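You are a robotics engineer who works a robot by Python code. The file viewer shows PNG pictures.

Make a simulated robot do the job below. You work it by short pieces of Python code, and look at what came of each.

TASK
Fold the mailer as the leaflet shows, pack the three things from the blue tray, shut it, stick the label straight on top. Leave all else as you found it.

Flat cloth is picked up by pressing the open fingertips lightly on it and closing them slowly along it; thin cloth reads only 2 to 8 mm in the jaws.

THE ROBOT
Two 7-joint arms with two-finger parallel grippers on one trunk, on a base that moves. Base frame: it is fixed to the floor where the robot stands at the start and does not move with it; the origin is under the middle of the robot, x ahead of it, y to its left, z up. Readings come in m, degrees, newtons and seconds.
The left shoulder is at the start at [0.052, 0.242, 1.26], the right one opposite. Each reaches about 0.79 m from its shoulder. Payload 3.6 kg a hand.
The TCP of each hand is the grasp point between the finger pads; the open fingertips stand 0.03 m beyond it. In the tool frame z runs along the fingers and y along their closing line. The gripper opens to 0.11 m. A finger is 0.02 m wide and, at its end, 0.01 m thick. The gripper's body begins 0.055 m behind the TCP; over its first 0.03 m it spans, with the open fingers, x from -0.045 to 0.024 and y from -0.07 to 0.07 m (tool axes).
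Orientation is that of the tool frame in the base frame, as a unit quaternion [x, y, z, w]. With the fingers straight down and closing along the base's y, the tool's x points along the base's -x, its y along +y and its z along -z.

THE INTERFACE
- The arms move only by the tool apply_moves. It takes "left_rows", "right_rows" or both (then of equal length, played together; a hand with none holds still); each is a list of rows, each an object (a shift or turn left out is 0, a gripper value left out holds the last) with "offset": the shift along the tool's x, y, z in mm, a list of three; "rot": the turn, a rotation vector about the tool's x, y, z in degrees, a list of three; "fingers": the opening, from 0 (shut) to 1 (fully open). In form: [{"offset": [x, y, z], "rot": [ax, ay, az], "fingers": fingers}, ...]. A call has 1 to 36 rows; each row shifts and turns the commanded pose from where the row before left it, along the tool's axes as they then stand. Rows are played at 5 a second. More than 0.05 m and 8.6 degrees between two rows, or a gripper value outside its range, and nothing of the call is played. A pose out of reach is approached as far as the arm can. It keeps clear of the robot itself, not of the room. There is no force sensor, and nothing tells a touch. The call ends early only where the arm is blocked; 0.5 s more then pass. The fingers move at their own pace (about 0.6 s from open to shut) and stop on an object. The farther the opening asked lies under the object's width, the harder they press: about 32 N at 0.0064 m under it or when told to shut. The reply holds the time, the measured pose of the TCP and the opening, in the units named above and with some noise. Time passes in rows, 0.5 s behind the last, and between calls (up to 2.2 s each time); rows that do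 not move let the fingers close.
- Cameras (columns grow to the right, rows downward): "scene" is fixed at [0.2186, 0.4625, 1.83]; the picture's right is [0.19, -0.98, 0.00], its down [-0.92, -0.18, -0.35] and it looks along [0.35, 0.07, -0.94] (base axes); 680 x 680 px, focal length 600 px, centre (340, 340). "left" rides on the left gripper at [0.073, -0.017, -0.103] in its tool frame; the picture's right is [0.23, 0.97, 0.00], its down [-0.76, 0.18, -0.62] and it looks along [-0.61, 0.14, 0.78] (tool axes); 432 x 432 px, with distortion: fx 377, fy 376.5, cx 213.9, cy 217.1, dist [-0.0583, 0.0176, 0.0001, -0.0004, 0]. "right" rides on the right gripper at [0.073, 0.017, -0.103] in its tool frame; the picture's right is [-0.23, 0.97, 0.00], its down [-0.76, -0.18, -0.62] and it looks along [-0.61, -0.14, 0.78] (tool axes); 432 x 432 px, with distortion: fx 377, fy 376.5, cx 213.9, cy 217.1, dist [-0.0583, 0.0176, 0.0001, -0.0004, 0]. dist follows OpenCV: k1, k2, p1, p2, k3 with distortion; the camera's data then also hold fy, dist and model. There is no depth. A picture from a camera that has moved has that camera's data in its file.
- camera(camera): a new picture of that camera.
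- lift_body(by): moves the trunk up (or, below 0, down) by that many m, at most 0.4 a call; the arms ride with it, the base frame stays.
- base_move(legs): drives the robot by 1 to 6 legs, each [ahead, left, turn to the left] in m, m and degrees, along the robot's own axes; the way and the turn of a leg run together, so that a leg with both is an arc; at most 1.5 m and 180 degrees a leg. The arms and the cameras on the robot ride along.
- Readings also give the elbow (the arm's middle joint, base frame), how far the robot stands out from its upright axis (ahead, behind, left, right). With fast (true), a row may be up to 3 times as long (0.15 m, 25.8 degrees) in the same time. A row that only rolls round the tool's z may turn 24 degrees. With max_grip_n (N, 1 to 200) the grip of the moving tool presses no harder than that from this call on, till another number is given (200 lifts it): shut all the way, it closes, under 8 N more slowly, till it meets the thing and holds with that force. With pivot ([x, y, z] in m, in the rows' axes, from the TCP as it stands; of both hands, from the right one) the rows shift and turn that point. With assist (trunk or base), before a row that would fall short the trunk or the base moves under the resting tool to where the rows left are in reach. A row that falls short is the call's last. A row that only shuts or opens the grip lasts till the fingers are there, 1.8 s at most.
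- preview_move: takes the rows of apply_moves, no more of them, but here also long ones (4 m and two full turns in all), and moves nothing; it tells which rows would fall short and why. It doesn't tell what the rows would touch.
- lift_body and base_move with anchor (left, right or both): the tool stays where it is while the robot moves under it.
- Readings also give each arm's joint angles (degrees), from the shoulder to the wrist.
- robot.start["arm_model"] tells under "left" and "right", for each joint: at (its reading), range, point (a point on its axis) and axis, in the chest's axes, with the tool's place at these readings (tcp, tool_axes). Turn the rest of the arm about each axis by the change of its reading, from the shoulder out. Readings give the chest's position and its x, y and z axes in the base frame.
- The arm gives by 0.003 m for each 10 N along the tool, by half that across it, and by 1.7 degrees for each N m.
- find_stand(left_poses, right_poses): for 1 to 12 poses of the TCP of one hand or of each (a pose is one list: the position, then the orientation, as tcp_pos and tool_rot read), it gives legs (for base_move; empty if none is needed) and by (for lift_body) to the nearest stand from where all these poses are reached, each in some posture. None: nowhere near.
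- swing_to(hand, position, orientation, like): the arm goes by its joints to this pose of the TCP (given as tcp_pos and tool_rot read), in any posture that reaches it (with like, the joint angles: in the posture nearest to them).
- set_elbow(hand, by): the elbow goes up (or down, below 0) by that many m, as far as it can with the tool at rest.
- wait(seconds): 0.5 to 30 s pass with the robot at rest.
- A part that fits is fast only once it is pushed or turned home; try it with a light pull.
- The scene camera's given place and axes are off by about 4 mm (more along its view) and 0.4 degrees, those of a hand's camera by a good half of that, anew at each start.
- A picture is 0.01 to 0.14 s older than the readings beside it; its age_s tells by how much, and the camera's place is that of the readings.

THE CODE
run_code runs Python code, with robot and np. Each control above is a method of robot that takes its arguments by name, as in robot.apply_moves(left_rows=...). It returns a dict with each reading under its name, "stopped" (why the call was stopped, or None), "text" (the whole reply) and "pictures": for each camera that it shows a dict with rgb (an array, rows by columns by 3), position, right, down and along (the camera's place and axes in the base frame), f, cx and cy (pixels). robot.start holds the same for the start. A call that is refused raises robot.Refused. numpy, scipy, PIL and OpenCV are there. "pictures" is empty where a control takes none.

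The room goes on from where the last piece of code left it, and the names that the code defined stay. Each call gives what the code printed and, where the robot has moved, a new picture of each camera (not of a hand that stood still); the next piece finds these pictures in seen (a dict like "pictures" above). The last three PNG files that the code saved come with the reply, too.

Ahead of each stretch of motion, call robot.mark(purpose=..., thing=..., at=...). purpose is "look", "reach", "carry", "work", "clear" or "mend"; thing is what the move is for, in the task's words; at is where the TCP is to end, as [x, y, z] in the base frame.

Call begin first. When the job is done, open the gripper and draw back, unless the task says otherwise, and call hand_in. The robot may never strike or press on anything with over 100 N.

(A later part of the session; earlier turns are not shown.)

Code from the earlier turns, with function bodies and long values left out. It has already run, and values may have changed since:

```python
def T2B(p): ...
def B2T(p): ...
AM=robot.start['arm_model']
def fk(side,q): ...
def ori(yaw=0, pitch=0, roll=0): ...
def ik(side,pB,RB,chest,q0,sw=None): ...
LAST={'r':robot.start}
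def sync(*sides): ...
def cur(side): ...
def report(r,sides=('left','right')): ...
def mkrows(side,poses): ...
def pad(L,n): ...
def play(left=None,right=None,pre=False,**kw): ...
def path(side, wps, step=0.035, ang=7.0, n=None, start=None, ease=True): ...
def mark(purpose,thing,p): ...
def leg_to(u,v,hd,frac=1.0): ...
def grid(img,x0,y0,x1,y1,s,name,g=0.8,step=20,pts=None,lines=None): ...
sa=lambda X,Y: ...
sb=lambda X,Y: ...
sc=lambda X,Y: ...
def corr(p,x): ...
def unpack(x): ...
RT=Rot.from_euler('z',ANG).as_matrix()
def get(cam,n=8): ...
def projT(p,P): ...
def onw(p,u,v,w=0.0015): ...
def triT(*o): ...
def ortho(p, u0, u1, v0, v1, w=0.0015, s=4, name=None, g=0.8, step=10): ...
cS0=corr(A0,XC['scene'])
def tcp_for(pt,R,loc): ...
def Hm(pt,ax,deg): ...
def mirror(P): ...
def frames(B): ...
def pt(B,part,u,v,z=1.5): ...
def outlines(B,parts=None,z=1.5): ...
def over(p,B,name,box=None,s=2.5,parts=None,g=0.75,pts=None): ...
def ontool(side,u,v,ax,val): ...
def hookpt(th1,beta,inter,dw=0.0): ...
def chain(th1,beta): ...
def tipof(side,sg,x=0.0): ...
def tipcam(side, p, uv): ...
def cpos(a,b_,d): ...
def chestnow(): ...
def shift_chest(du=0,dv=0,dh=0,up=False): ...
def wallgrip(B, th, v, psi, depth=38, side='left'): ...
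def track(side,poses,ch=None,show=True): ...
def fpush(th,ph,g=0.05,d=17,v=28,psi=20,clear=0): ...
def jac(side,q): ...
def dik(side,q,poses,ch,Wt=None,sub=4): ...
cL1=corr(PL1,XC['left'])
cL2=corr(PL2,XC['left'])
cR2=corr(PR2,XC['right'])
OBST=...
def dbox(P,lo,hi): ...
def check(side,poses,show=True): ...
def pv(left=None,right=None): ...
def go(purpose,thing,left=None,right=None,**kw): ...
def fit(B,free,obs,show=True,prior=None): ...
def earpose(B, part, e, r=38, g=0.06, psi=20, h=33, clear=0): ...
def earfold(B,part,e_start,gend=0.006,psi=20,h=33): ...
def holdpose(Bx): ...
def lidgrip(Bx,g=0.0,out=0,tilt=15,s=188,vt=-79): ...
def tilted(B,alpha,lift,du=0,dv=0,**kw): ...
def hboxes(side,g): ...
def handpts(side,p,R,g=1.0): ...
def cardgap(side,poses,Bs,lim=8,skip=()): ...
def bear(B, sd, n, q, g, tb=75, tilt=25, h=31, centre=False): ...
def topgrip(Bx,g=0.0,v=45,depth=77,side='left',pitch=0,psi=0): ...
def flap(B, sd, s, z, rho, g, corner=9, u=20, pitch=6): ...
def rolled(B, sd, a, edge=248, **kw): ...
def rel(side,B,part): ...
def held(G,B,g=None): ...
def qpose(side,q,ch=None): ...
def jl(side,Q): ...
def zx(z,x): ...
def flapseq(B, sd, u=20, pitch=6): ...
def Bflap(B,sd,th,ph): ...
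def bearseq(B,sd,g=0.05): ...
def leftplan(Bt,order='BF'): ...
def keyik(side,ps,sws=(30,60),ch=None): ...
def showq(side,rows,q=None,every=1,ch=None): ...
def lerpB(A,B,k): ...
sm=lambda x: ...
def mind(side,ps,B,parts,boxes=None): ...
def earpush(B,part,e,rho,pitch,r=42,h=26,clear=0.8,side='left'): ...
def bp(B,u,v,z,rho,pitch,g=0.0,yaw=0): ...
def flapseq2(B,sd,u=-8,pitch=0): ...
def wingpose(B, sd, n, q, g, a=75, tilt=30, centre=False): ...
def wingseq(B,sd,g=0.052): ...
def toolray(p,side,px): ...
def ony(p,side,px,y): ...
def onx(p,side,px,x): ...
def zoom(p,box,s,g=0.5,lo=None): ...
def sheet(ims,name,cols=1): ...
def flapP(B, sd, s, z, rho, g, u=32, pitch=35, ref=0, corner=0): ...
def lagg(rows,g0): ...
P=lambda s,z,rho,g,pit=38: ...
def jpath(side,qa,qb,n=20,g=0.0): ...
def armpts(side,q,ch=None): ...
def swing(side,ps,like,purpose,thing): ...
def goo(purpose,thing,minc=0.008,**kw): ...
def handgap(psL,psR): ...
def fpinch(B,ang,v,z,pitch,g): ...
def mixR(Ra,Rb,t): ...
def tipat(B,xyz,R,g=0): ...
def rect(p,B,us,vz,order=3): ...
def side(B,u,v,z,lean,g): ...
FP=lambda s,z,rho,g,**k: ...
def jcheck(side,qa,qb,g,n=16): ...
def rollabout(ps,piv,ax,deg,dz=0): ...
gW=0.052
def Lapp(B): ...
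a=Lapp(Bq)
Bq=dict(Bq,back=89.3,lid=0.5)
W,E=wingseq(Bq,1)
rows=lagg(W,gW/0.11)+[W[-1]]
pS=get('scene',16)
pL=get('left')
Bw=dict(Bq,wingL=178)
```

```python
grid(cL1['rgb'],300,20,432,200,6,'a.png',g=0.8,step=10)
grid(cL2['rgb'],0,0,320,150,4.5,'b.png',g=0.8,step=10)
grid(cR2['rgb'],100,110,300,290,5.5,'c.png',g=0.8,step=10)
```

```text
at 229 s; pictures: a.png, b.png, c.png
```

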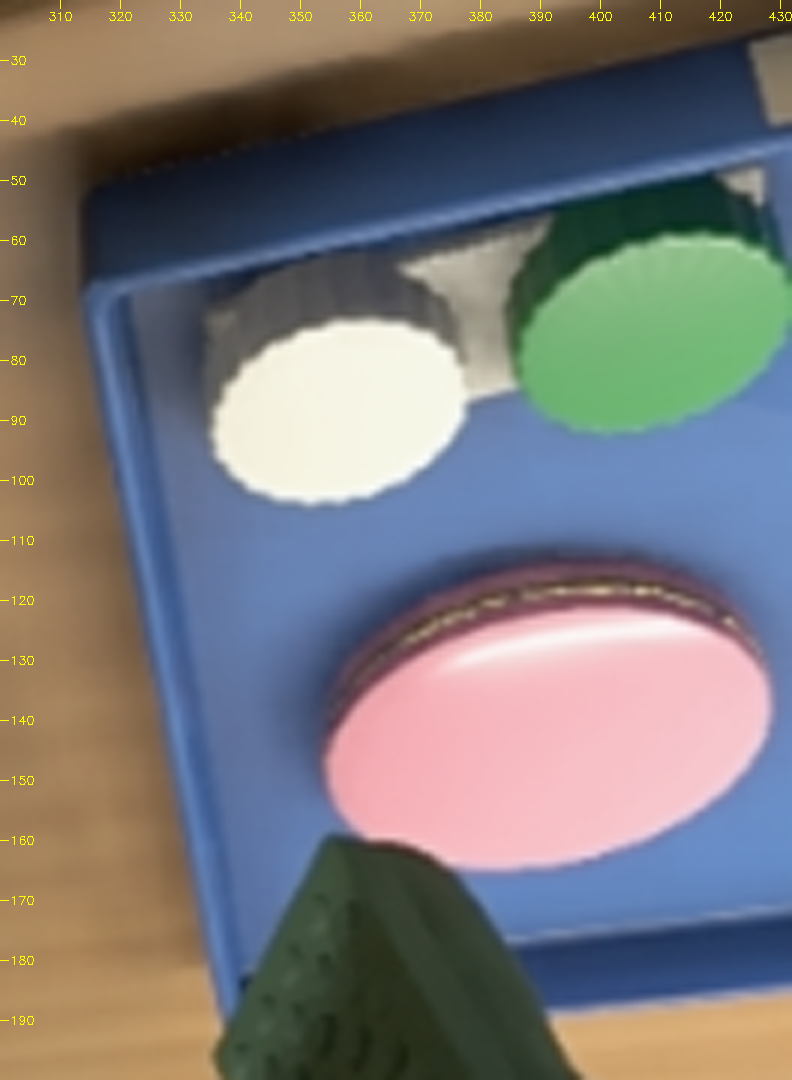

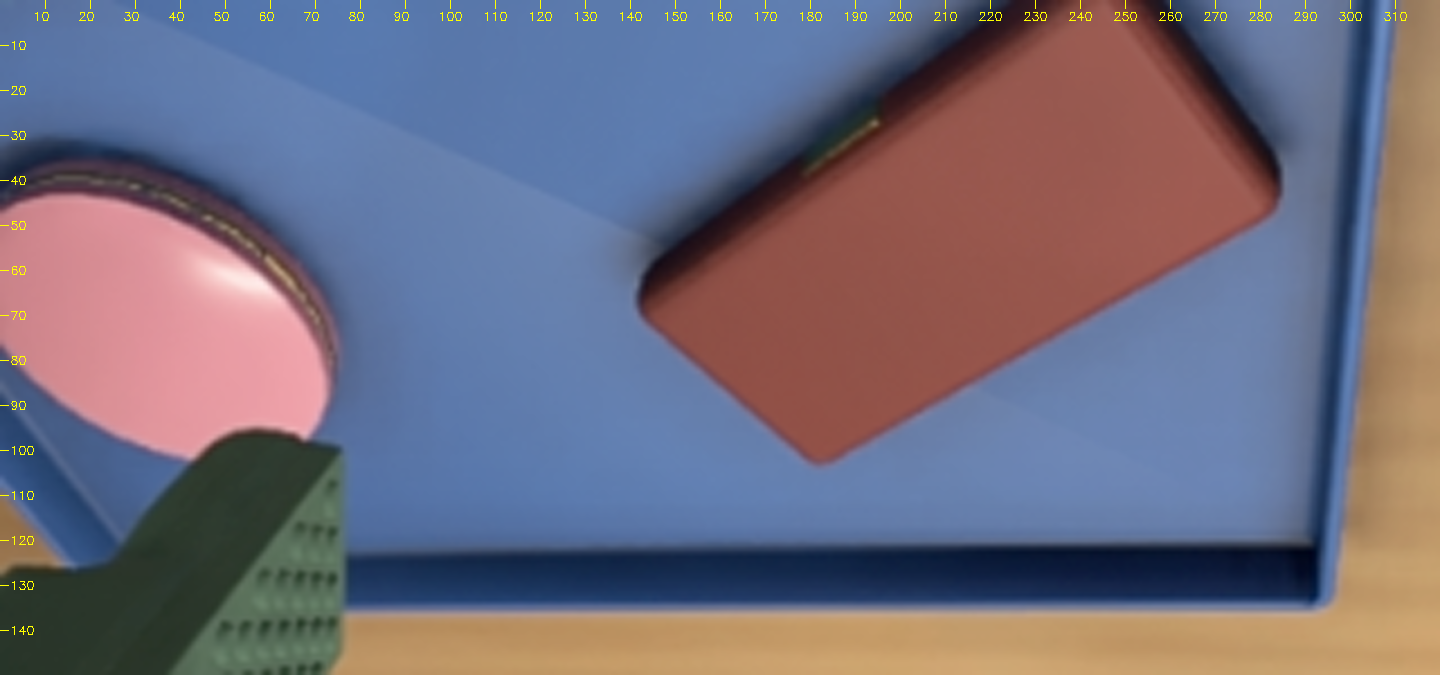

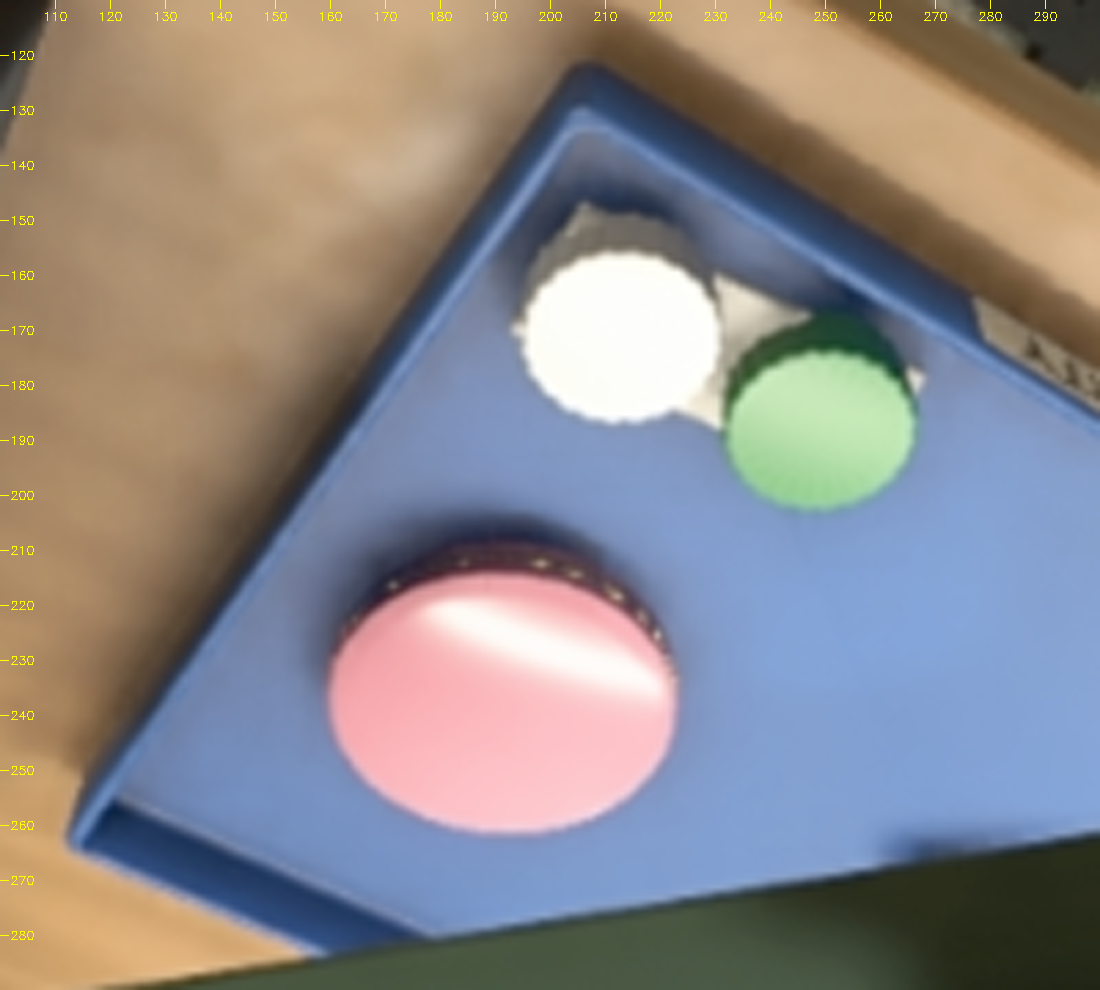

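```python
T3=lambda *o:(lambda x:(x[0].round(4),np.round(x[1],4)))(triT(*o))
print('white',T3((cS0,529.7,390.2),(cL1,356.3,88.6),(cR2,213,171.2)))
print('green',T3((cS0,509.8,392.4),(cL1,408.8,75.5),(cR2,249,188)))
print('pink',T3((cS0,510.3,350.7),(cL1,391.2,143),(cR2,191.4,237.5)))
print('redA',T3((cS0,444.7,334.7),(cL2,182,103.5)),'redB',T3((cS0,402.2,364.3),(cL2,284.5,45.5)),'redC',T3((cS0,460.2,353.3),(cL2,141.8,68)))
print('rim FR',T3((cS0,546,405),(cL1,316,68),(cR2,205.5,131)),'rim RR',T3((cS0,532.5,313.5),(cR2,113.5,262.5)),'rim RL',T3((cS0,393,318),(cL2,295.5,134.5)))
print('floor RL',T3((cS0,395.5,322.3),(cL2,291.5,121)),'floor RR',T3((cS0,530,317.3),(cR2,121.5,255.5)))
for nm,pp_,w in (('red',[(444.7,334.7),(402.2,364.3),(417.7,383),(460.2,353.3)],0.019),('pink',[(493.2,350),(527.3,351),(509,334.4),(511,367)],0.015),('wh',[(521,390),(538.5,390.5),(529,381.8),(530,398.8)],0.018),('rim',[(398.5,410.5),(546,405),(532.5,313.5),(393,318)],0.019)):
    print(nm,[onw(cS0,*x,w).round(4)[:2] for x in pp_])
```

```text
white (array([-0.107 , -0.5264,  0.0127]), array([0.0008, 0.0007, 0.0004]))
green (array([-0.108 , -0.4924,  0.0122]), array([0.0007, 0.0007, 0.0005]))
pink (array([-0.0341, -0.5062,  0.0105]), array([0.0001, 0.0006, 0.0005]))
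redA (array([ 0.0041, -0.3975,  0.0105]), array([0.0002, 0.0002])) redB (array([-0.0447, -0.3174,  0.0125]), array([0.0006, 0.0006])) redC (array([-0.0317, -0.4194,  0.0091]), array([0.0001, 0.0001]))
rim FR (array([-0.1343, -0.549 ,  0.013 ]), array([0.0012, 0.0011, 0.0003])) rim RR (array([ 0.0312, -0.557 ,  0.0127]), array([0.0002, 0.0002])) rim RL (array([ 0.041 , -0.3096,  0.0143]), array([0.0005, 0.0005]))
floor RL (array([ 0.0365, -0.3137,  0.0038]), array([0.0012, 0.0012])) floor RR (array([ 0.0263, -0.553 ,  0.0057]), array([0.0008, 0.0008]))
red [array([ 0.001 , -0.3955]), array([-0.047, -0.316]), array([-0.082 , -0.3383]), array([-0.035 , -0.4173])]
pink [array([-0.0322, -0.4757]), array([-0.0386, -0.5338]), array([-0.0058, -0.5078]), array([-0.065 , -0.5008])]
wh [array([-0.1073, -0.5094]), array([-0.1104, -0.5384]), array([-0.0942, -0.5254]), array([-0.1235, -0.5216])]
rim [array([-0.1266, -0.3009]), array([-0.1363, -0.5457]), array([ 0.0285, -0.5544]), array([ 0.0392, -0.3095])]
at 229 s; pictures: none, as the robot has not moved
```

```python
Bq=dict(Bq,wingL=175,back=89,lid=0)
def vert(u,v,tipw,yaw,g): return (np.array([u,v,tipw+0.03]),ori(yaw,0,0),g/110)
def inbox(u,v,tipz,yaw,g,B=None):
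    B=B or Bq; p=pt(B,'base',u,v,0); return vert(p[0],p[1],tipz,B['yaw']+yaw,g)
RED=(-0.0382,-0.3684); PINK=(-0.0341,-0.5062); LENS=(-0.1075,-0.5094)
cR=cur('right')
toRed=path('right',[(cR[0]+[0,0,0.008],cR[1],18/110),bp(Bq,-6,-106,84,4,36,26/110),(np.array([-0.03,-0.31,0.125]),ori(80,14,0),0.45),vert(*RED,0.04,119,58),vert(*RED,0.002,121.4,58)],step=0.04)
cardgap('right',toRed,Bq,lim=5); check('right',toRed); q=showq('right',toRed,every=4)
def carry(start,u,v,yaw,tipz,g0):
    p=start[0]; e=inbox(u,v,tipz,yaw,g0*110); top=inbox(u-4,v,0.088,yaw,g0*110)
    mid=(p+top[0])/2; mid[2]=0.128
    return path('right',[(p+[0,0,0.03],start[1],g0),(mid,mixR(start[1],e[1],0.55),g0),top,e],start=(start[0],start[1],g0),step=0.04)
c1=carry(toRed[-1],0,42,0,0.0032,0.0); cardgap('right',[(*x[:2],42/110) for x in c1],Bq,lim=9,skip=('base',)); check('right',c1); q=showq('right',c1,q=q,every=5)
psL=(*cur('left')[:2],0.055); print(min(handgap(psL,(*x[:2],0.45)) for x in c1[-8:]))
def back(start,P_,yaw,g,tipw):
    p=start[0]; e=vert(*P_,tipw,yaw,g); mid=(p+e[0])/2; mid[2]=0.122
    return path('right',[(np.r_[p[:2],0.108],start[1],start[2]),(mid,mixR(start[1],e[1],0.55),g/110),vert(*P_,tipw+0.03,yaw,g),e],start=start,step=0.04)
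b2=back((*c1[-1][:2],50/110),LENS,91.7,40,0.002); check('right',b2); q=showq('right',b2,q=q,every=6)
c2=carry(b2[-1],-2,-62,0,0.0032,0); check('right',c2); q=showq('right',c2,q=q,every=9)
b3=back((*c2[-1][:2],33/110),PINK,120,74,0.002); check('right',b3); q=showq('right',b3,q=q,every=9)
c3=carry(b3[-1],-8,-13,90,0.0032,0); check('right',c3); q=showq('right',c3,q=q,every=9); cardgap('right',[(*x[:2],66/110) for x in c3],Bq,lim=9,skip=('base',))
```

```text
right ('F+', 'spR') [(0, 4.5)]
   right ('f+', 'innR') [(0, 4.6)]
   right ('F+', 'innR') [(0, 4.5)]
right {'printer': (0.028, 0, 5), 'tray': (0.035, 0, 40), 'post': (0.047, 14, 5)} q min [  11   33  -34  112   37 -113   -6] max [ 20  62 -24 133  96 -82  65] end elbow [-0.11 -0.65  0.25]
0 [ 0.055 -0.218  0.048] [ 15.  33. -31. 112.  37. -82.  59.] sw 44 E [-0.14 -0.56  0.17]
4 [ 0.    -0.268  0.116] [ 12.  47. -25. 132.  63. -97.  59.] sw 55 E [-0.12 -0.62  0.21]
8 [-0.027 -0.301  0.125] [  18.   56.  -28.  133.   87. -105.   44.] sw 64 E [-0.09 -0.64  0.25]
12 [-0.036 -0.345  0.112] [  18.   62.  -30.  132.   96. -110.   22.] sw 71 E [-0.09 -0.65  0.28]
16 [-0.038 -0.368  0.05 ] [  13.   58.  -34.  126.   87. -111.   -3.] sw 71 E [-0.1  -0.65  0.25]
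17 [-0.038 -0.368  0.032] [  11.   56.  -34.  123.   83. -108.   -6.] sw 70 E [-0.11 -0.65  0.25]
right {'post': (0.052, 1, 5)} q min [  23   20  -69   90   86 -127   -3] max [  61   65  -47  130  108 -102  108] end elbow [-0.05 -0.41  0.23]
0 [-0.038 -0.368  0.049] [  13.   58.  -34.  126.   86. -111.   -4.] sw 71 E [-0.1  -0.65  0.25]
5 [-0.044 -0.299  0.119] [  37.   51.  -47.  128.  106. -130.   49.] sw 64 E [-0.05 -0.58  0.26]
10 [-0.054 -0.175  0.126] [  54.   31.  -61.  111.  108. -133.   92.] sw 60 E [-0.03 -0.46  0.26]
15 [-0.057 -0.117  0.053] [  49.   19.  -62.   92.   89. -122.   97.] sw 53 E [-0.06 -0.41  0.22]
16 [-0.056 -0.117  0.033] [  47.   18.  -62.   90.   85. -119.   94.] sw 52 E [-0.07 -0.41  0.21]
(4, ('F-', 'wrist'))
right {'printer': (0.04, 9, 5), 'tray': (0.057, 15, 12)} q min [ -28    0  -42   92   75 -219   51] max [  39   40   31  146  146 -148  120] end elbow [-0.38 -0.58  0.15]
0 [-0.056 -0.117  0.051] [  49.   19.  -62.   92.   89. -122.   97.] sw 53 E [-0.06 -0.41  0.22]
6 [-0.073 -0.251  0.121] [  47.   44.  -59.  126.  107. -131.   91.] sw 64 E [-0.03 -0.53  0.26]
12 [-0.105 -0.49   0.085] [  4. 100. -51. 145.  66. -63.  29.] sw 127 E [-0.1  -0.71  0.46]
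15 [-0.108 -0.509  0.032] [  1.  94. -56. 137.  56. -58.  22.] sw 132 E [-0.1  -0.72  0.42]
right {'post': (0.012, 0, 5), 'shelf': (-0.029, 7, 5)} q min [-78 102 -33  96  53 -64  28] max [-22 156  39 145 114 -47  76] end elbow [ 0.02 -0.39  0.44]
0 [-0.108 -0.509  0.048] [  1.  97. -55. 139.  57. -58.  22.] sw 133 E [-0.1  -0.71  0.44]
9 [-0.002 -0.215  0.122] [  50.   38.  -54.  109.  106. -131.   94.] sw 60 E [-0.03 -0.5   0.26]
13 [ 0.007 -0.2    0.033] [  41.   31.  -52.   96.   86. -118.   83.] sw 54 E [-0.06 -0.48  0.21]
right {'printer': (0.034, 15, 18), 'tray': (0.057, 15, 12)} q min [ -13    4  -37   98   86 -203   -3] max [  39   42   36  133  124 -141  100] end elbow [-0.3  -0.53  0.12]
0 [ 0.007 -0.2    0.053] [  43.   32.  -52.   98.   90. -122.   86.] sw 55 E [-0.05 -0.48  0.22]
9 [-0.017 -0.379  0.12 ] [  20.   66.  -30.  130.  103. -117.   33.] sw 75 E [-0.08 -0.66  0.3 ]
15 [-0.034 -0.506  0.032] [-14.  92. -30. 125.  74. -59. -23.] sw 123 E [-0.09 -0.71  0.42]
right {'printer': (0.043, 0, 18), 'post': (-0.005, 0, 5)} q min [  -6   22  -53   95   76 -139  -23] max [ 50 100 -22 135 110 -57  20] end elbow [-0.08 -0.45  0.19]
0 [-0.034 -0.506  0.049] [-14.  97. -31. 128.  75. -56. -22.] sw 127 E [-0.08 -0.71  0.44]
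9 [-0.032 -0.183  0.122] [  48.   30.  -52.  108.  108. -140.   20.] sw 53 E [-0.04 -0.46  0.23]
13 [-0.028 -0.165  0.033] [  37.   22.  -47.   95.   83. -128.   -2.] sw 43 E [-0.09 -0.45  0.19]
   right ('F+', 'front') [(13, 8.7)]
at 229 s; pictures: none, as the robot has not moved
```

```python
ch=chestnow()
def ikfam(side,ps,q0,sws,ch=None):
    ch=ch or chestnow(); q=np.array(q0,float)
    for sw in sws:
        qq,e,P,s=ik(side,T2B(ps[0]),RT@ps[1],ch,q,sw)
        print('   sw',sw,round(s),'e',round(float(e),2),qq.round(0).astype(int),'E',B2T(P[3]).round(2))
        if e<0.5: q=qq
for nm,ps in (('red',vert(*RED,0.002,121.4,58)),('pink',vert(*PINK,0.002,120,74)),('lens',vert(*LENS,0.002,91.7,40)),('lens+25',vert(*LENS,0.027,91.7,40))):
    print(nm); ikfam('right',ps,[0,30,-10,125,85,-130,0],(10,25,40,55,70,90))
r_=LAST['r']; print(r_['trunk travel left (down, up)'],B2T(np.array(r_['chest position'])),r_['stands out'],r_['robot x, y, heading'])
print(B2T(fk('right',np.array(r_['right_joint angles']))[2][1]@ch[1].T+ch[0]))
```

```text
red
   sw 10 10 e 0.0 [  -2    7    7  123   79 -159  -20] E [-0.27 -0.51  0.12]
   sw 25 25 e 0.0 [  -3   20    0  123   83 -149  -14] E [-0.24 -0.56  0.13]
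   sw 40 40 e 0.0 [  -2   32   -9  123   84 -137  -11] E [-0.2  -0.6   0.16]
   sw 55 55 e 0.0 [   2   45  -19  123   84 -123   -9] E [-0.15 -0.63  0.2 ]
   sw 70 70 e 0.0 [  11   56  -34  123   83 -109   -6] E [-0.11 -0.65  0.24]
   sw 90 89 e 0.0 [ 38  67 -68 123  81 -90  -4] E [-0.06 -0.64  0.31]
pink
   sw 10 10 e 0.0 [  -6    1   38  125   79 -159  -49] E [-0.3  -0.51  0.12]
   sw 25 25 e 0.0 [ -13   12   31  125   82 -149  -43] E [-0.3  -0.57  0.13]
   sw 40 40 e 0.0 [ -20   23   25  125   83 -137  -39] E [-0.29 -0.63  0.16]
   sw 55 55 e 0.0 [ -25   35   20  125   83 -123  -37] E [-0.27 -0.68  0.2 ]
   sw 70 70 e 0.0 [ -30   47   15  125   82 -109  -35] E [-0.23 -0.71  0.24]
   sw 90 90 e 0.0 [-37  64  11 125  80 -90 -31] E [-0.18 -0.74  0.31]
lens
   sw 10 10 e 0.0 [ -16   -9   40  137   71 -152  -31] E [-0.38 -0.49  0.13]
   sw 25 25 e 0.0 [ -24    1   33  137   75 -144  -22] E [-0.38 -0.56  0.14]
   sw 40 40 e 0.0 [ -31   13   27  137   76 -134  -16] E [-0.37 -0.62  0.17]
   sw 55 55 e 0.0 [ -37   25   22  137   76 -122  -11] E [-0.34 -0.68  0.2 ]
   sw 70 70 e 0.0 [ -42   38   18  137   74 -110   -6] E [-0.3  -0.72  0.24]
   sw 90 90 e 0.0 [-50  55  15 137  71 -93   1] E [-0.24 -0.75  0.31]
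lens+25
   sw 10 20 e 0.04 [ -20   -1   36  141   90 -164   -9] E [-0.37 -0.54  0.14]
   sw 25 25 e 0.0 [ -23    3   34  141   89 -159   -9] E [-0.37 -0.56  0.14]
   sw 40 40 e 0.0 [ -30   14   29  141   86 -143   -7] E [-0.36 -0.63  0.17]
   sw 55 55 e 0.0 [ -37   27   25  141   83 -129   -5] E [-0.34 -0.68  0.21]
   sw 70 70 e 0.0 [ -43   39   22  141   80 -114   -2] E [-0.3  -0.73  0.25]
   sw 90 90 e 0.0 [-53  56  21 141  75 -96   3] E [-0.24 -0.76  0.32]
[-0.374, 0.389] [-0.4397 -0.2781  0.4296] [0.554, 0.302, 0.304, 0.475] [0.1455, 0.3393, 49.9]
[-0.2867 -0.4665  0.428 ]
at 229 s; pictures: none, as the robot has not moved
```

```python
def checkq(side,q0,poses,show=True,ch=None,ign=()):
    ch=ch or chestnow(); o=dik(side,q0,poses,ch); best={}; rg=np.array(AM[side]['range'])
    for i,((q,E,sw),ps) in enumerate(zip(o,poses)):
        P=np.array([B2T(x) for x in fk(side,q)[2]@ch[1].T+ch[0]]); pts=np.vstack([np.linspace(P[1],P[3],6),np.linspace(P[3],P[5],6)[1:]]); rad=np.r_[np.full(6,0.07),0.055,0.045,0.045,0.05,0.065]
        hp,hr=handpts(side,np.array(ps[0]),ps[1],ps[2]); pts=np.vstack([pts,hp]); rad=np.r_[rad,hr]
        for k,(lo,hi) in OBST.items():
            dd=dbox(pts,lo,hi)-rad; j=dd.argmin()
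            if dd[j]<best.get(k,(9,))[0]: best[k]=(round(float(dd[j]),3),i,int(j))
    Q=np.array([x[0] for x in o]); m=np.minimum(Q-rg[:,0],rg[:,1]-Q).min(0)
    if show: print('  n',len(poses),{k:v for k,v in best.items() if v[0]<0.045},'lim',(int(m.argmin())+1,round(m.min())),'end',Q[-1].round(0).astype(int),'sw',round(o[-1][2]),'E',o[-1][1].round(2))
    return Q[-1]
PL_={'red':(0,-54,0),'lens':(-14,62,0),'pink':(-10,8,90)}
PK_={'red':(RED,121.4,58),'lens':(LENS,91.7,40),'pink':(PINK,120,74)}
def carry(start,nm,g0=0.0,tipz=0.0032):
    p=start[0]; u,v,yaw=PL_[nm]; e=inbox(u,v,tipz,yaw,g0*110); top=inbox(u-4,v,0.086,yaw,g0*110); gate=inbox(-105,min(v,0)-75,0.088,yaw,0)[0]
    w=[(p+[0,0,0.022],start[1],g0)]
    if p[1]<-0.45: w+=[(np.array([-0.045,-0.41,0.088]),mixR(start[1],e[1],0.25),g0)]
    return path('right',w+[(gate,mixR(start[1],e[1],0.65),g0),top,e],start=(start[0],start[1],g0),step=0.04)
def back(start,nm,tipw=0.002):
    P_,yaw,g=PK_[nm]; p=start[0]; e=vert(*P_,tipw,yaw,g); gate=inbox(-100,-90,0.082,0,0)[0]
    return path('right',[(np.r_[p[:2],0.108],start[1],start[2]),(gate,mixR(start[1],e[1],0.35),g/110),(np.array([-0.045,-0.41,0.088]),mixR(start[1],e[1],0.75),g/110),vert(*P_,tipw+0.024,yaw,g),e],start=start,step=0.04)
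c1=carry(toRed[-1],'red'); b2=back((*c1[-1][:2],50/110),'lens'); c2=carry(b2[-1],'lens'); b3=back((*c2[-1][:2],33/110),'pink'); c3=carry(b3[-1],'pink')
qn=np.array(LAST['r']['right_joint angles'])
for sw in (None,25,10):
    q=qn if sw is None else ik('right',T2B(cR[0]),RT@cR[1],ch,qn,sw)[0]; print('start sw',sw)
    for seg in (toRed,c1,b2,c2,b3,c3): q=checkq('right',q,seg)
```

```text
start sw None
  n 18 {'printer': (0.028, 0, 5), 'tray': (0.035, 0, 40)} lim (4, 11) end [  11   56  -34  123   83 -108   -6] sw 70 E [-0.11 -0.65  0.25]
  n 16 {} lim (4, 14) end [  41   29  -52   95   86 -119   83] sw 53 E [-0.06 -0.47  0.21]
  n 14 {'post': (-0.007, 13, 5)} lim (4, 3) end [-12  95 -44 137  55 -57  23] sw 134 E [-0.09 -0.71  0.43]
  n 16 {'post': (-0.004, 2, 5)} lim (4, 3) end [  44   15  -60   92   84 -123   97] sw 46 E [-0.08 -0.4   0.2 ]
  n 18 {'printer': (0.034, 17, 18), 'post': (-0.004, 13, 5)} lim (4, 10) end [-27  94 -19 125  73 -57 -22] sw 125 E [-0.09 -0.71  0.42]
  n 14 {'printer': (0.043, 0, 18), 'post': (0.01, 0, 5), 'shelf': (-0.017, 7, 5)} lim (2, -16) end [-82 163  45  95 104 -54  -3] sw 126 E [ 0.01 -0.35  0.42]
start sw 25
  n 18 {'printer': (0.018, 4, 5), 'tray': (0.035, 0, 40)} lim (4, 11) end [   0   38  -13  123   84 -130  -10] sw 47 E [-0.18 -0.62  0.18]
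  n 16 {'printer': (0.042, 0, 5)} lim (4, 14) end [  35   24  -42   95   83 -127   82] sw 43 E [-0.09 -0.46  0.19]
  n 14 {'post': (-0.011, 10, 5)} lim (4, 3) end [ -43   40   18  137   74 -108   -5] sw 72 E [-0.3  -0.73  0.25]
  n 16 {'post': (-0.011, 2, 5)} lim (4, 3) end [  40   13  -54   92   82 -128   96] sw 39 E [-0.1  -0.4   0.18]
  n 18 {'printer': (0.034, 17, 18), 'post': (0.015, 14, 5)} lim (4, 10) end [ -26   36   20  125   83 -122  -37] sw 56 E [-0.26 -0.68  0.2 ]
  n 14 {'printer': (0.043, 0, 18), 'post': (0.017, 2, 5)} lim (4, 10) end [  32   13  -39   95   79 -137   -1] sw 29 E [-0.13 -0.42  0.16]
start sw 10
  n 18 {'printer': (0.017, 9, 5), 'tray': (0.035, 0, 40)} lim (6, -3) end [  -2    8    7  123   79 -159  -19] sw 11 E [-0.27 -0.51  0.12]
  n 16 {'printer': (0.021, 2, 5)} lim (6, -11) end [  31   19  -34   95   80 -134   81] sw 33 E [-0.11 -0.45  0.17]
  n 14 {} lim (4, 3) end [ -28    8   29  137   76 -139  -18] sw 34 E [-0.38 -0.6   0.16]
  n 16 {} lim (4, 3) end [  36    9  -47   92   78 -134   95] sw 31 E [-0.13 -0.39  0.17]
  n 18 {'printer': (0.033, 11, 5)} lim (6, -37) end [  -6    1   38  125  119 -201   -8] sw 10 E [-0.3  -0.51  0.12]
  n 14 {'printer': (0.03, 4, 5)} lim (6, -50) end [  20  -12  -11   95  112 -214   38] sw -9 E [-0.24 -0.35  0.14]
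at 229 s; pictures: none, as the robot has not moved
```

```python
def sol(side,ps,q0,sw,ch=None):
    q,e,P,s=ik(side,T2B(ps[0]),RT@ps[1],ch or chestnow(),np.array(q0,float),sw); assert e<0.5,e; return q
Fi=np.linalg.inv(frames(Bq)['base'])
def jshow(qa,qb,g,n=10):
    J=jpath('right',qa,qb,n=n,g=g); jcheck('right',qa,qb,g)
    print('  tip(box u,v,z,tilt):',[tuple(np.r_[(Fi@np.r_[(x[0]+0.03*x[1][:,2])*1000,1])[:3],np.degrees(np.arccos(-x[1][2,2]))].round().astype(int).tolist()) for x in J]); cardgap('right',J,Bq,lim=20); return J
qbox=[40,20,-50,110,100,-130,85]
topRed=inbox(-10,-54,0.10,0,50); hovL=vert(*LENS,0.032,91.7,40); topL=inbox(-20,50,0.11,0,28); hovP=vert(*PINK,0.035,120,74); topP=inbox(-14,0,0.11,90,58)
q_tr=checkq('right',checkq('right',qn,toRed+c1,show=False),path('right',[topRed],start=c1[-1]))
q_hl=sol('right',hovL,[-30,14,29,141,86,-143,-7],40); print(q_hl.round()); jshow(q_tr,q_hl,40/110)
q_tl=sol('right',topL,qbox,48); print(q_tl.round()); jshow(q_hl,q_tl,28/110)
q_hp=sol('right',hovP,[-20,23,25,125,83,-137,-39],42); print(q_hp.round()); jshow(q_tl,q_hp,74/110)
q_tp=sol('right',topP,[40,20,-50,110,100,-130,5],50); print(q_tp.round()); jshow(q_hp,q_tp,58/110);
```

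```text
n 5 {} lim (6, 31) end [  53   35  -55  107  108 -133  102] sw 59 E [-0.02 -0.48  0.26]
[ -30.   15.   29.  141.   88. -145.   -5.]
{'printer': (0.02, 9, 5), 'tray': (0.053, 8, 5)}
  tip(box u,v,z,tilt): [(-10, -54, 101, 0), (-24, -38, 95, 5), (-37, -30, 90, 10), (-51, -31, 84, 14), (-66, -42, 76, 17), (-85, -61, 66, 18), (-109, -87, 55, 18), (-140, -119, 44, 16), (-180, -156, 34, 12), (-228, -195, 30, 7), (-284, -234, 33, 0)]
   right ('f+', 'front') [(4, 15.7)]
   right ('f-', 'front') [(4, 5.0), (5, 0.0), (6, 16.1)]
   right ('F-', 'front') [(5, 16.9)]
   right ('f-', 'earFR') [(5, 16.2), (6, 16.2)]
   right ('F-', 'earFR') [(5, 19.0)]
   right ('f-', 'outR') [(5, 19.3), (6, 18.4)]
   right ('F-', 'outR') [(5, 17.7)]
   right ('f-', 'spR') [(5, 16.4)]
   right ('F-', 'spR') [(5, 17.4)]
   right ('f-', 'innR') [(5, 16.4)]
   right ('F-', 'innR') [(5, 17.4)]
[  52.   18.  -56.  104.  113. -149.  123.]
{'printer': (0.042, 7, 5), 'tray': (0.045, 9, 5), 'table': (0.066, 8, 5)}
  tip(box u,v,z,tilt): [(-284, -234, 33, 0), (-233, -189, 25, 7), (-187, -143, 27, 13), (-147, -98, 35, 18), (-115, -57, 48, 20), (-91, -20, 62, 21), (-72, 10, 76, 20), (-58, 33, 88, 17), (-46, 48, 97, 12), (-34, 54, 104, 7), (-20, 50, 111, 0)]
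   right ('f-', 'front') [(5, 3.3), (6, 1.9), (7, 16.5)]
   right ('F-', 'front') [(5, 13.7)]
   right ('f+', 'front') [(6, 15.5)]
[ -20.   27.   27.  130.   95. -146.  -28.]
{'printer': (0.02, 10, 5), 'tray': (0.05, 8, 5)}
  tip(box u,v,z,tilt): [(-20, 50, 111, 0), (-28, 42, 103, 6), (-36, 26, 94, 10), (-44, 3, 83, 13), (-56, -26, 71, 15), (-71, -60, 58, 16), (-92, -99, 46, 15), (-118, -142, 36, 13), (-149, -186, 30, 10), (-185, -232, 30, 6), (-224, -277, 36, 0)]
   right ('f+', 'front') [(4, 14.8)]
   right ('f-', 'front') [(5, 12.4), (6, 14.0)]
   right ('F-', 'front') [(5, 15.3), (6, 20.0)]
   right ('f-', 'earFR') [(5, 0.2), (6, 11.1)]
   right ('F-', 'earFR') [(5, 8.7), (6, 18.3)]
   right ('f-', 'outR') [(5, 2.1), (6, 8.0)]
   right ('F-', 'outR') [(5, 4.1), (6, 14.7)]
   right ('f-', 'spR') [(5, 0.0), (6, 14.1)]
   right ('F-', 'spR') [(5, 4.6), (6, 14.7)]
   right ('f-', 'innR') [(5, 0.0), (6, 14.5)]
   right ('F-', 'innR') [(5, 5.5)]
[  51.   25.  -52.  106.  113. -147.   26.]
{'printer': (0.017, 6, 5), 'tray': (0.055, 7, 5)}
  tip(box u,v,z,tilt): [(-224, -277, 36, 0), (-185, -237, 32, 5), (-149, -196, 34, 9), (-118, -158, 41, 12), (-93, -121, 51, 13), (-72, -88, 62, 14), (-55, -59, 73, 13), (-42, -35, 84, 12), (-32, -17, 94, 9), (-23, -5, 103, 5), (-14, 0, 111, 0)]
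   right ('f-', 'front') [(4, 9.2)]
   right ('F-', 'front') [(4, 19.3)]
   right ('f-', 'earFR') [(4, 8.8), (5, 4.6)]
   right ('f-', 'outR') [(4, 5.6), (5, 6.7)]
   right ('F-', 'outR') [(4, 16.1), (5, 17.7)]
   right ('f-', 'spR') [(4, 8.6), (5, 0.1)]
   right ('F-', 'spR') [(4, 16.6), (5, 17.5)]
   right ('f-', 'innR') [(4, 12.3), (5, 0.1)]
   right ('F-', 'innR') [(5, 17.5)]
   right ('f+', 'front') [(6, 17.5), (7, 16.7)]
   right ('body', 'tuck') [(10, 19.5)]
at 229 s; pictures: none, as the robot has not moved
```

```python
qL=np.array(LAST['r']['left_joint angles']); cL=(*cur('left')[:2],0.05)
low=[wingpose(dict(Bq,lid=l),1,1,-35,0.0,86,centre=True) for l in range(0,80,8)]
def lifted(side,q,ps,dz,n=6):
    for k in range(1,n+1): q=dik(side,q,[ps],(ch[0]+[0,0,dz*k/n],ch[1]))[-1][0]
    return q
for dz in (0.08,0.12,0.16):
    c2_=(ch[0]+[0,0,dz],ch[1]); print('dz',dz)
    ql=lifted('left',qL,cL,dz); checkq('left',ql,low,ch=c2_); print('  L now',ql.round())
    q=lifted('right',qn,cR,dz); print('  R now',q.round())
    for seg in (toRed,c1,b2,c2,b3,c3): q=checkq('right',q,seg,ch=c2_)
```

```text
dz 0.08
  n 10 {'table': (0.042, 9, 16)} lim (7, 19) end [  -2   -2  -20   88   92  -43 -153] sw -6 E [-0.56 -0.09  0.2 ]
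  L now [ 32.  -0. -20.  74.  90. -89. -43.]
  R now [ 13.  30. -36.  95.  23. -62.  55.]
  n 18 {'tray': (0.035, 0, 40)} lim (4, 20) end [ 15  54 -48 110  70 -90 -15] sw 76 E [-0.11 -0.63  0.31]
  n 16 {} lim (4, 23) end [  36   25  -52   82   71 -104   69] sw 50 E [-0.09 -0.46  0.27]
  n 14 {'post': (-0.013, 12, 5)} lim (4, 16) end [-10  79 -48 123  51 -59  16] sw 125 E [-0.12 -0.72  0.42]
  n 16 {'post': (-0.013, 0, 5)} lim (4, 16) end [  38   12  -59   79   68 -107   82] sw 43 E [-0.11 -0.4   0.26]
  n 18 {'printer': (0.034, 17, 18), 'post': (-0.006, 15, 5)} lim (4, 21) end [ -2  77 -44 112  67 -60 -28] sw 114 E [-0.11 -0.71  0.42]
  n 14 {'printer': (0.043, 0, 18), 'post': (-0.005, 1, 5)} lim (4, 20) end [  38   19  -57   82   70 -105  -12] sw 48 E [-0.1  -0.43  0.26]
dz 0.12
  n 10 {'table': (0.042, 9, 16)} lim (7, 7) end [  -1   -6  -14   78   99  -48 -165] sw -14 E [-0.54 -0.1   0.24]
  L now [ 31.  -2. -19.  66.  89. -86. -52.]
  R now [ 13.  27. -37.  87.  18. -53.  54.]
  n 18 {'tray': (0.035, 0, 40)} lim (4, 26) end [ 18  52 -54 102  65 -82 -19] sw 79 E [-0.1  -0.62  0.35]
  n 16 {} lim (4, 29) end [ 35  22 -53  74  66 -95  63] sw 50 E [-0.1  -0.45  0.3 ]
  n 14 {'post': (-0.008, 11, 5)} lim (4, 23) end [ -6  72 -53 114  49 -57  13] sw 123 E [-0.13 -0.71  0.43]
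  n 16 {'post': (-0.007, 1, 5)} lim (4, 24) end [ 37   9 -60  70  62 -98  75] sw 42 E [-0.13 -0.39  0.29]
  n 18 {'printer': (0.034, 17, 18), 'post': (0.003, 15, 5)} lim (4, 27) end [  4  72 -53 104  64 -57 -31] sw 114 E [-0.11 -0.7   0.43]
  n 14 {'printer': (0.043, 0, 18), 'post': (0.004, 1, 5)} lim (4, 26) end [ 38  17 -61  74  66 -95 -18] sw 51 E [-0.1  -0.42  0.3 ]
dz 0.16
  n 10 {'table': (0.042, 9, 16)} lim (7, -5) end [   2  -11   -7   65  105  -54 -177] sw -21 E [-0.51 -0.11  0.28]
  L now [ 32.  -4. -17.  56.  89. -82. -62.]
  R now [ 15.  24. -39.  76.  12. -44.  52.]
  n 18 {'tray': (0.035, 0, 40)} lim (4, 33) end [ 20  49 -61  94  62 -73 -22] sw 82 E [-0.1  -0.61  0.37]
  n 16 {} lim (4, 36) end [ 35  19 -55  64  62 -85  56] sw 51 E [-0.11 -0.44  0.33]
  n 14 {'post': (0.002, 11, 5)} lim (4, 32) end [ -1  67 -59 106  46 -53  10] sw 122 E [-0.13 -0.7   0.44]
  n 16 {'post': (0.003, 1, 5)} lim (2, 29) end [ 36   6 -60  59  57 -88  68] sw 41 E [-0.14 -0.37  0.33]
  n 18 {'printer': (0.034, 17, 18), 'post': (0.016, 15, 5)} lim (2, 30) end [  9  66 -60  96  61 -52 -33] sw 115 E [-0.11 -0.68  0.44]
  n 14 {'printer': (0.043, 0, 18), 'post': (0.018, 1, 5)} lim (4, 33) end [ 39  15 -66  63  63 -84 -24] sw 54 E [-0.11 -0.41  0.34]
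at 229 s; pictures: none, as the robot has not moved
```

```python
topRed=inbox(-14,-54,0.135,0,45); topL2=inbox(-22,50,0.145,0,70)
q_tr=checkq('right',checkq('right',qn,toRed+c1,show=False),path('right',[topRed],start=c1[-1]))
for swl,swp in ((45,48),(52,55)):
    print('---',swl,swp)
    q_hl=sol('right',hovL,[-30,14,29,141,86,-143,-7],swl); print(q_hl.round()); jshow(q_tr,q_hl,45/110)
    gl_=vert(*LENS,0.002,91.7,40); q=checkq('right',q_hl,path('right',[gl_],start=hovL)+carry(gl_,'lens')); q=checkq('right',q,path('right',[topL2],start=c2[-1]))
    q_hp=sol('right',hovP,[-20,23,25,125,83,-137,-39],swp); print(q_hp.round()); jshow(q,q_hp,74/110)
    gp_=vert(*PINK,0.002,120,74); q=checkq('right',q_hp,path('right',[gp_],start=hovP)+carry(gp_,'pink'))
```

```text
n 6 {} lim (6, 29) end [  59   37  -57  110  116 -135  108] sw 63 E [-0.01 -0.48  0.29]
--- 45 48
[ -32.   19.   28.  141.   87. -140.   -5.]
{'printer': (0.017, 9, 5), 'tray': (0.058, 9, 5)}
  tip(box u,v,z,tilt): [(-14, -54, 136, 0), (-27, -37, 125, 5), (-41, -29, 115, 10), (-54, -29, 104, 14), (-69, -39, 93, 17), (-87, -56, 79, 19), (-111, -82, 65, 19), (-142, -114, 50, 17), (-181, -152, 38, 13), (-228, -192, 31, 7), (-284, -234, 33, 0)]
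   right ('f-', 'front') [(4, 18.8), (5, 6.8), (6, 15.8)]
   right ('f-', 'earFR') [(6, 16.4)]
   right ('f-', 'outR') [(6, 19.5)]
  n 19 {} lim (4, 3) end [  36   10  -48   92   79 -133   95] sw 32 E [-0.12 -0.39  0.17]
  n 6 {} lim (6, 13) end [  59   20  -59  107  122 -150  129] sw 54 E [-0.03 -0.39  0.26]
[ -22.   32.   25.  130.   94. -139.  -29.]
{'printer': (0.017, 10, 5), 'tray': (0.056, 9, 5), 'post': (0.065, 16, 5)}
  tip(box u,v,z,tilt): [(-22, 50, 146, 0), (-30, 44, 134, 6), (-38, 30, 121, 11), (-46, 9, 106, 15), (-58, -19, 90, 17), (-73, -53, 73, 18), (-93, -93, 56, 17), (-119, -136, 43, 15), (-150, -182, 34, 11), (-186, -230, 31, 6), (-224, -277, 36, 0)]
   right ('f-', 'front') [(5, 11.7), (6, 8.9)]
   right ('f-', 'earFR') [(5, 10.2), (6, 4.7)]
   right ('F-', 'earFR') [(5, 19.4), (6, 17.8)]
   right ('f-', 'outR') [(5, 12.1), (6, 1.7)]
   right ('F-', 'outR') [(5, 15.6), (6, 13.0)]
   right ('f-', 'spR') [(5, 5.7), (6, 5.9)]
   right ('F-', 'spR') [(5, 15.5), (6, 13.4)]
   right ('f-', 'innR') [(5, 5.7), (6, 8.1)]
   right ('F-', 'innR') [(5, 15.7), (6, 18.1)]
   right ('F-', 'front') [(6, 18.1)]
  n 17 {'printer': (0.034, 2, 18)} lim (6, 8) end [  29   10  -34   95   76 -140   -3] sw 24 E [-0.14 -0.41  0.15]
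--- 52 55
[ -35.   25.   26.  141.   85. -133.   -4.]
{'printer': (0.018, 9, 5), 'tray': (0.063, 8, 5)}
  tip(box u,v,z,tilt): [(-14, -54, 136, 0), (-30, -40, 122, 5), (-45, -33, 109, 10), (-61, -35, 96, 14), (-78, -45, 83, 17), (-99, -63, 70, 18), (-123, -87, 56, 18), (-154, -118, 43, 16), (-191, -154, 33, 12), (-235, -193, 29, 7), (-284, -234, 33, 0)]
   right ('f-', 'front') [(4, 8.7), (5, 5.4)]
  n 19 {'post': (0.041, 6, 5)} lim (4, 3) end [  37   10  -49   92   80 -132   95] sw 34 E [-0.12 -0.39  0.17]
  n 6 {} lim (6, 15) end [  60   20  -59  107  122 -149  128] sw 54 E [-0.03 -0.39  0.27]
[ -25.   37.   23.  130.   92. -131.  -29.]
{'printer': (0.018, 10, 5), 'tray': (0.061, 9, 5), 'post': (0.042, 16, 5)}
  tip(box u,v,z,tilt): [(-22, 50, 146, 0), (-32, 42, 131, 6), (-42, 27, 115, 12), (-53, 5, 98, 15), (-66, -24, 81, 18), (-83, -58, 64, 18), (-104, -98, 48, 17), (-130, -140, 36, 15), (-159, -185, 29, 11), (-191, -231, 29, 6), (-224, -277, 36, 0)]
   right ('f-', 'front') [(4, 12.6), (5, 0.0), (6, 11.2)]
   right ('F-', 'front') [(5, 10.2), (6, 18.1)]
   right ('f-', 'earFR') [(5, 1.7), (6, 11.5)]
   right ('F-', 'earFR') [(5, 10.6), (6, 18.8)]
   right ('f-', 'outR') [(5, 3.5), (6, 9.2)]
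   right ('F-', 'outR') [(5, 6.1), (6, 16.0)]
   right ('f-', 'spR') [(5, 0.0), (6, 17.2)]
   right ('F-', 'spR') [(5, 6.6), (6, 17.8)]
   right ('f-', 'innR') [(5, 0.0), (6, 17.7)]
   right ('F-', 'innR') [(5, 7.6)]
  n 17 {'printer': (0.034, 2, 18), 'post': (0.029, 5, 5)} lim (4, 10) end [  31   12  -37   95   78 -138   -2] sw 27 E [-0.13 -0.42  0.16]
at 229 s; pictures: none, as the robot has not moved
```

```python
def shifted(side,q,ps,d,n=6):
    for k in range(1,n+1): q=dik(side,q,[ps],(ch[0]+RT@np.array(d)*k/n,ch[1]))[-1][0]
    return q
for d_ in ((0,0.06,0),(0,0.09,0),(-0.03,0.09,0)):
    c2_=(ch[0]+RT@np.array(d_),ch[1]); print('d',d_)
    ql=shifted('left',qL,cL,d_); checkq('left',ql,low,ch=c2_); print('  L now',ql.round())
    q=shifted('right',qn,cR,d_); print('  R now',q.round())
    for seg in (toRed,c1,b2,c2,b3,c3): q=checkq('right',q,seg,ch=c2_)
print('short swings')
gate=vert(-0.06,-0.33,0.088,70,42)
q=checkq('right',qn,toRed+c1,show=False); q=checkq('right',q,path('right',[(np.r_[c1[-1][0][:2],0.112],c1[-1][1],0.45),gate],start=c1[-1]))
q_hl=sol('right',hovL,[-30,14,29,141,86,-143,-7],48); jshow(q,q_hl,42/110);
```

```text
d (0, 0.06, 0)
  n 10 {'table': (0.042, 9, 16)} lim (2, 21) end [   3    9  -43  106   50  -26 -105] sw 8 E [-0.57  0.02  0.12]
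  L now [ 32.  -2. -27.  91.  86. -93. -22.]
  R now [  6.  43. -27. 116.  36. -73.  58.]
  n 18 {'tray': (0.035, 0, 40)} lim (4, 7) end [  1  70 -30 126  80 -91 -15] sw 89 E [-0.11 -0.64  0.31]
  n 16 {} lim (4, 10) end [  34   38  -47  104   87 -118   81] sw 57 E [-0.07 -0.47  0.21]
  n 14 {} lim (4, 6) end [ -4 104 -62 133  44 -39  20] sw 154 E [-0.09 -0.65  0.47]
  n 16 {} lim (4, 6) end [  38   24  -56  104   86 -126   99] sw 48 E [-0.08 -0.4   0.19]
  n 18 {'printer': (0.034, 17, 18), 'post': (0.007, 14, 5)} lim (1, 5) end [-57  63  28 122  81 -80 -44] sw 99 E [-0.21 -0.7   0.34]
  n 14 {'printer': (0.043, 0, 18), 'post': (0.006, 1, 5), 'shelf': (0.001, 8, 5)} lim (1, -16) end [-82 152  46 106  93 -56   2] sw 123 E [ 0.02 -0.35  0.42]
d (0, 0.09, 0)
  n 10 {'table': (0.042, 9, 16)} lim (2, 18) end [  3   8 -48 106  36 -23 -94] sw 6 E [-0.56  0.05  0.12]
  L now [ 31.  -5. -29.  92.  82. -91. -21.]
  R now [  1.  48. -24. 118.  36. -68.  58.]
  n 18 {'tray': (0.035, 0, 40)} lim (4, 6) end [-14  73 -17 126  79 -86 -20] sw 95 E [-0.12 -0.62  0.33]
  n 16 {} lim (4, 9) end [  28   41  -40  108   87 -120   79] sw 56 E [-0.08 -0.47  0.21]
  n 14 {'shelf': (0.038, 9, 5)} lim (4, 7) end [ -3 107 -68 131  38 -31  20] sw 162 E [-0.1  -0.62  0.49]
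  n 16 {'shelf': (0.039, 3, 5)} lim (4, 5) end [  32   28  -51  109   86 -129   99] sw 46 E [-0.1  -0.4   0.18]
  n 18 {'printer': (0.034, 17, 18)} lim (4, 7) end [ -43   41   34  120   84 -104  -55] sw 74 E [-0.29 -0.64  0.26]
  n 14 {'printer': (0.043, 0, 18)} lim (4, 5) end [  25   30  -39  110   85 -132    0] sw 43 E [-0.11 -0.43  0.17]
d (-0.03, 0.09, 0)
  n 10 {'table': (0.042, 9, 16)} lim (2, 15) end [  8   5 -48 100  37 -22 -94] sw 8 E [-0.56  0.05  0.12]
  L now [ 35.  -8. -28.  84.  82. -89. -24.]
  R now [  5.  48. -25. 112.  40. -66.  53.]
  n 18 {'tray': (0.035, 0, 40)} lim (4, 12) end [ -5  75 -24 121  82 -84 -24] sw 95 E [-0.14 -0.62  0.33]
  n 16 {} lim (4, 15) end [  32   42  -42  102   87 -116   74] sw 58 E [-0.1  -0.46  0.22]
  n 14 {} lim (4, 13) end [ -1 106 -64 127  52 -30   6] sw 156 E [-0.13 -0.62  0.49]
  n 16 {} lim (4, 11) end [  35   29  -51  105   86 -125   93] sw 49 E [-0.11 -0.4   0.19]
  n 18 {'printer': (0.034, 17, 18)} lim (4, 13) end [-43  51  31 115  86 -96 -55] sw 82 E [-0.27 -0.65  0.29]
  n 14 {'printer': (0.043, 0, 18)} lim (4, 10) end [  30   33  -41  105   86 -126   -6] sw 48 E [-0.12 -0.43  0.19]
short swings
  n 9 {} lim (4, 10) end [  31   57  -44  134  104 -126   69] sw 68 E [-0.06 -0.62  0.27]
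{'printer': (0.041, 8, 5)}
  tip(box u,v,z,tilt): [(-135, -123, 89, 0), (-133, -109, 88, 4), (-133, -101, 86, 7), (-135, -99, 83, 9), (-140, -103, 78, 11), (-148, -113, 72, 12), (-161, -130, 64, 12), (-180, -151, 55, 11), (-206, -176, 46, 9), (-241, -204, 38, 5), (-284, -234, 33, 0)]
at 229 s; pictures: none, as the robot has not moved
```

```python
r=goo('reach','red case',right=toRed)
pS=get('scene',16); pR=get('right',12)
over(pS,Bq,'a.png',box=(180,220,480,460),s=3.4); grid(pR['rgb'],0,0,432,330,2.6,'b.png',g=0.7)
```

```text
right {'printer': (0.028, 0, 5), 'tray': (0.035, 0, 40), 'post': (0.047, 14, 5)} q min [  11   33  -34  112   37 -113   -6] max [ 20  62 -24 133  96 -82  65] end elbow [-0.11 -0.65  0.25]
18 rows: every row is in reach
t 233.1 stopped: None
  left tcp [-0.0351 -0.0378  0.1671] err mm [ 1.7 -0.7  0.7] deg [-0.  0.  0.] w 0.0061 elbow [-0.406  0.036  0.176] q [ 36   2 -22  85  94 -96 -26]
  right tcp [-0.0393 -0.3692  0.0329] err mm [-1.1 -0.8  0.9] deg [-0.   0.2  0.3] w 0.0578 elbow [-0.107 -0.649  0.243] q [  11   56  -34  124   83 -109   -6]
at 233 s; pictures: scene, right, a.png, b.png
```

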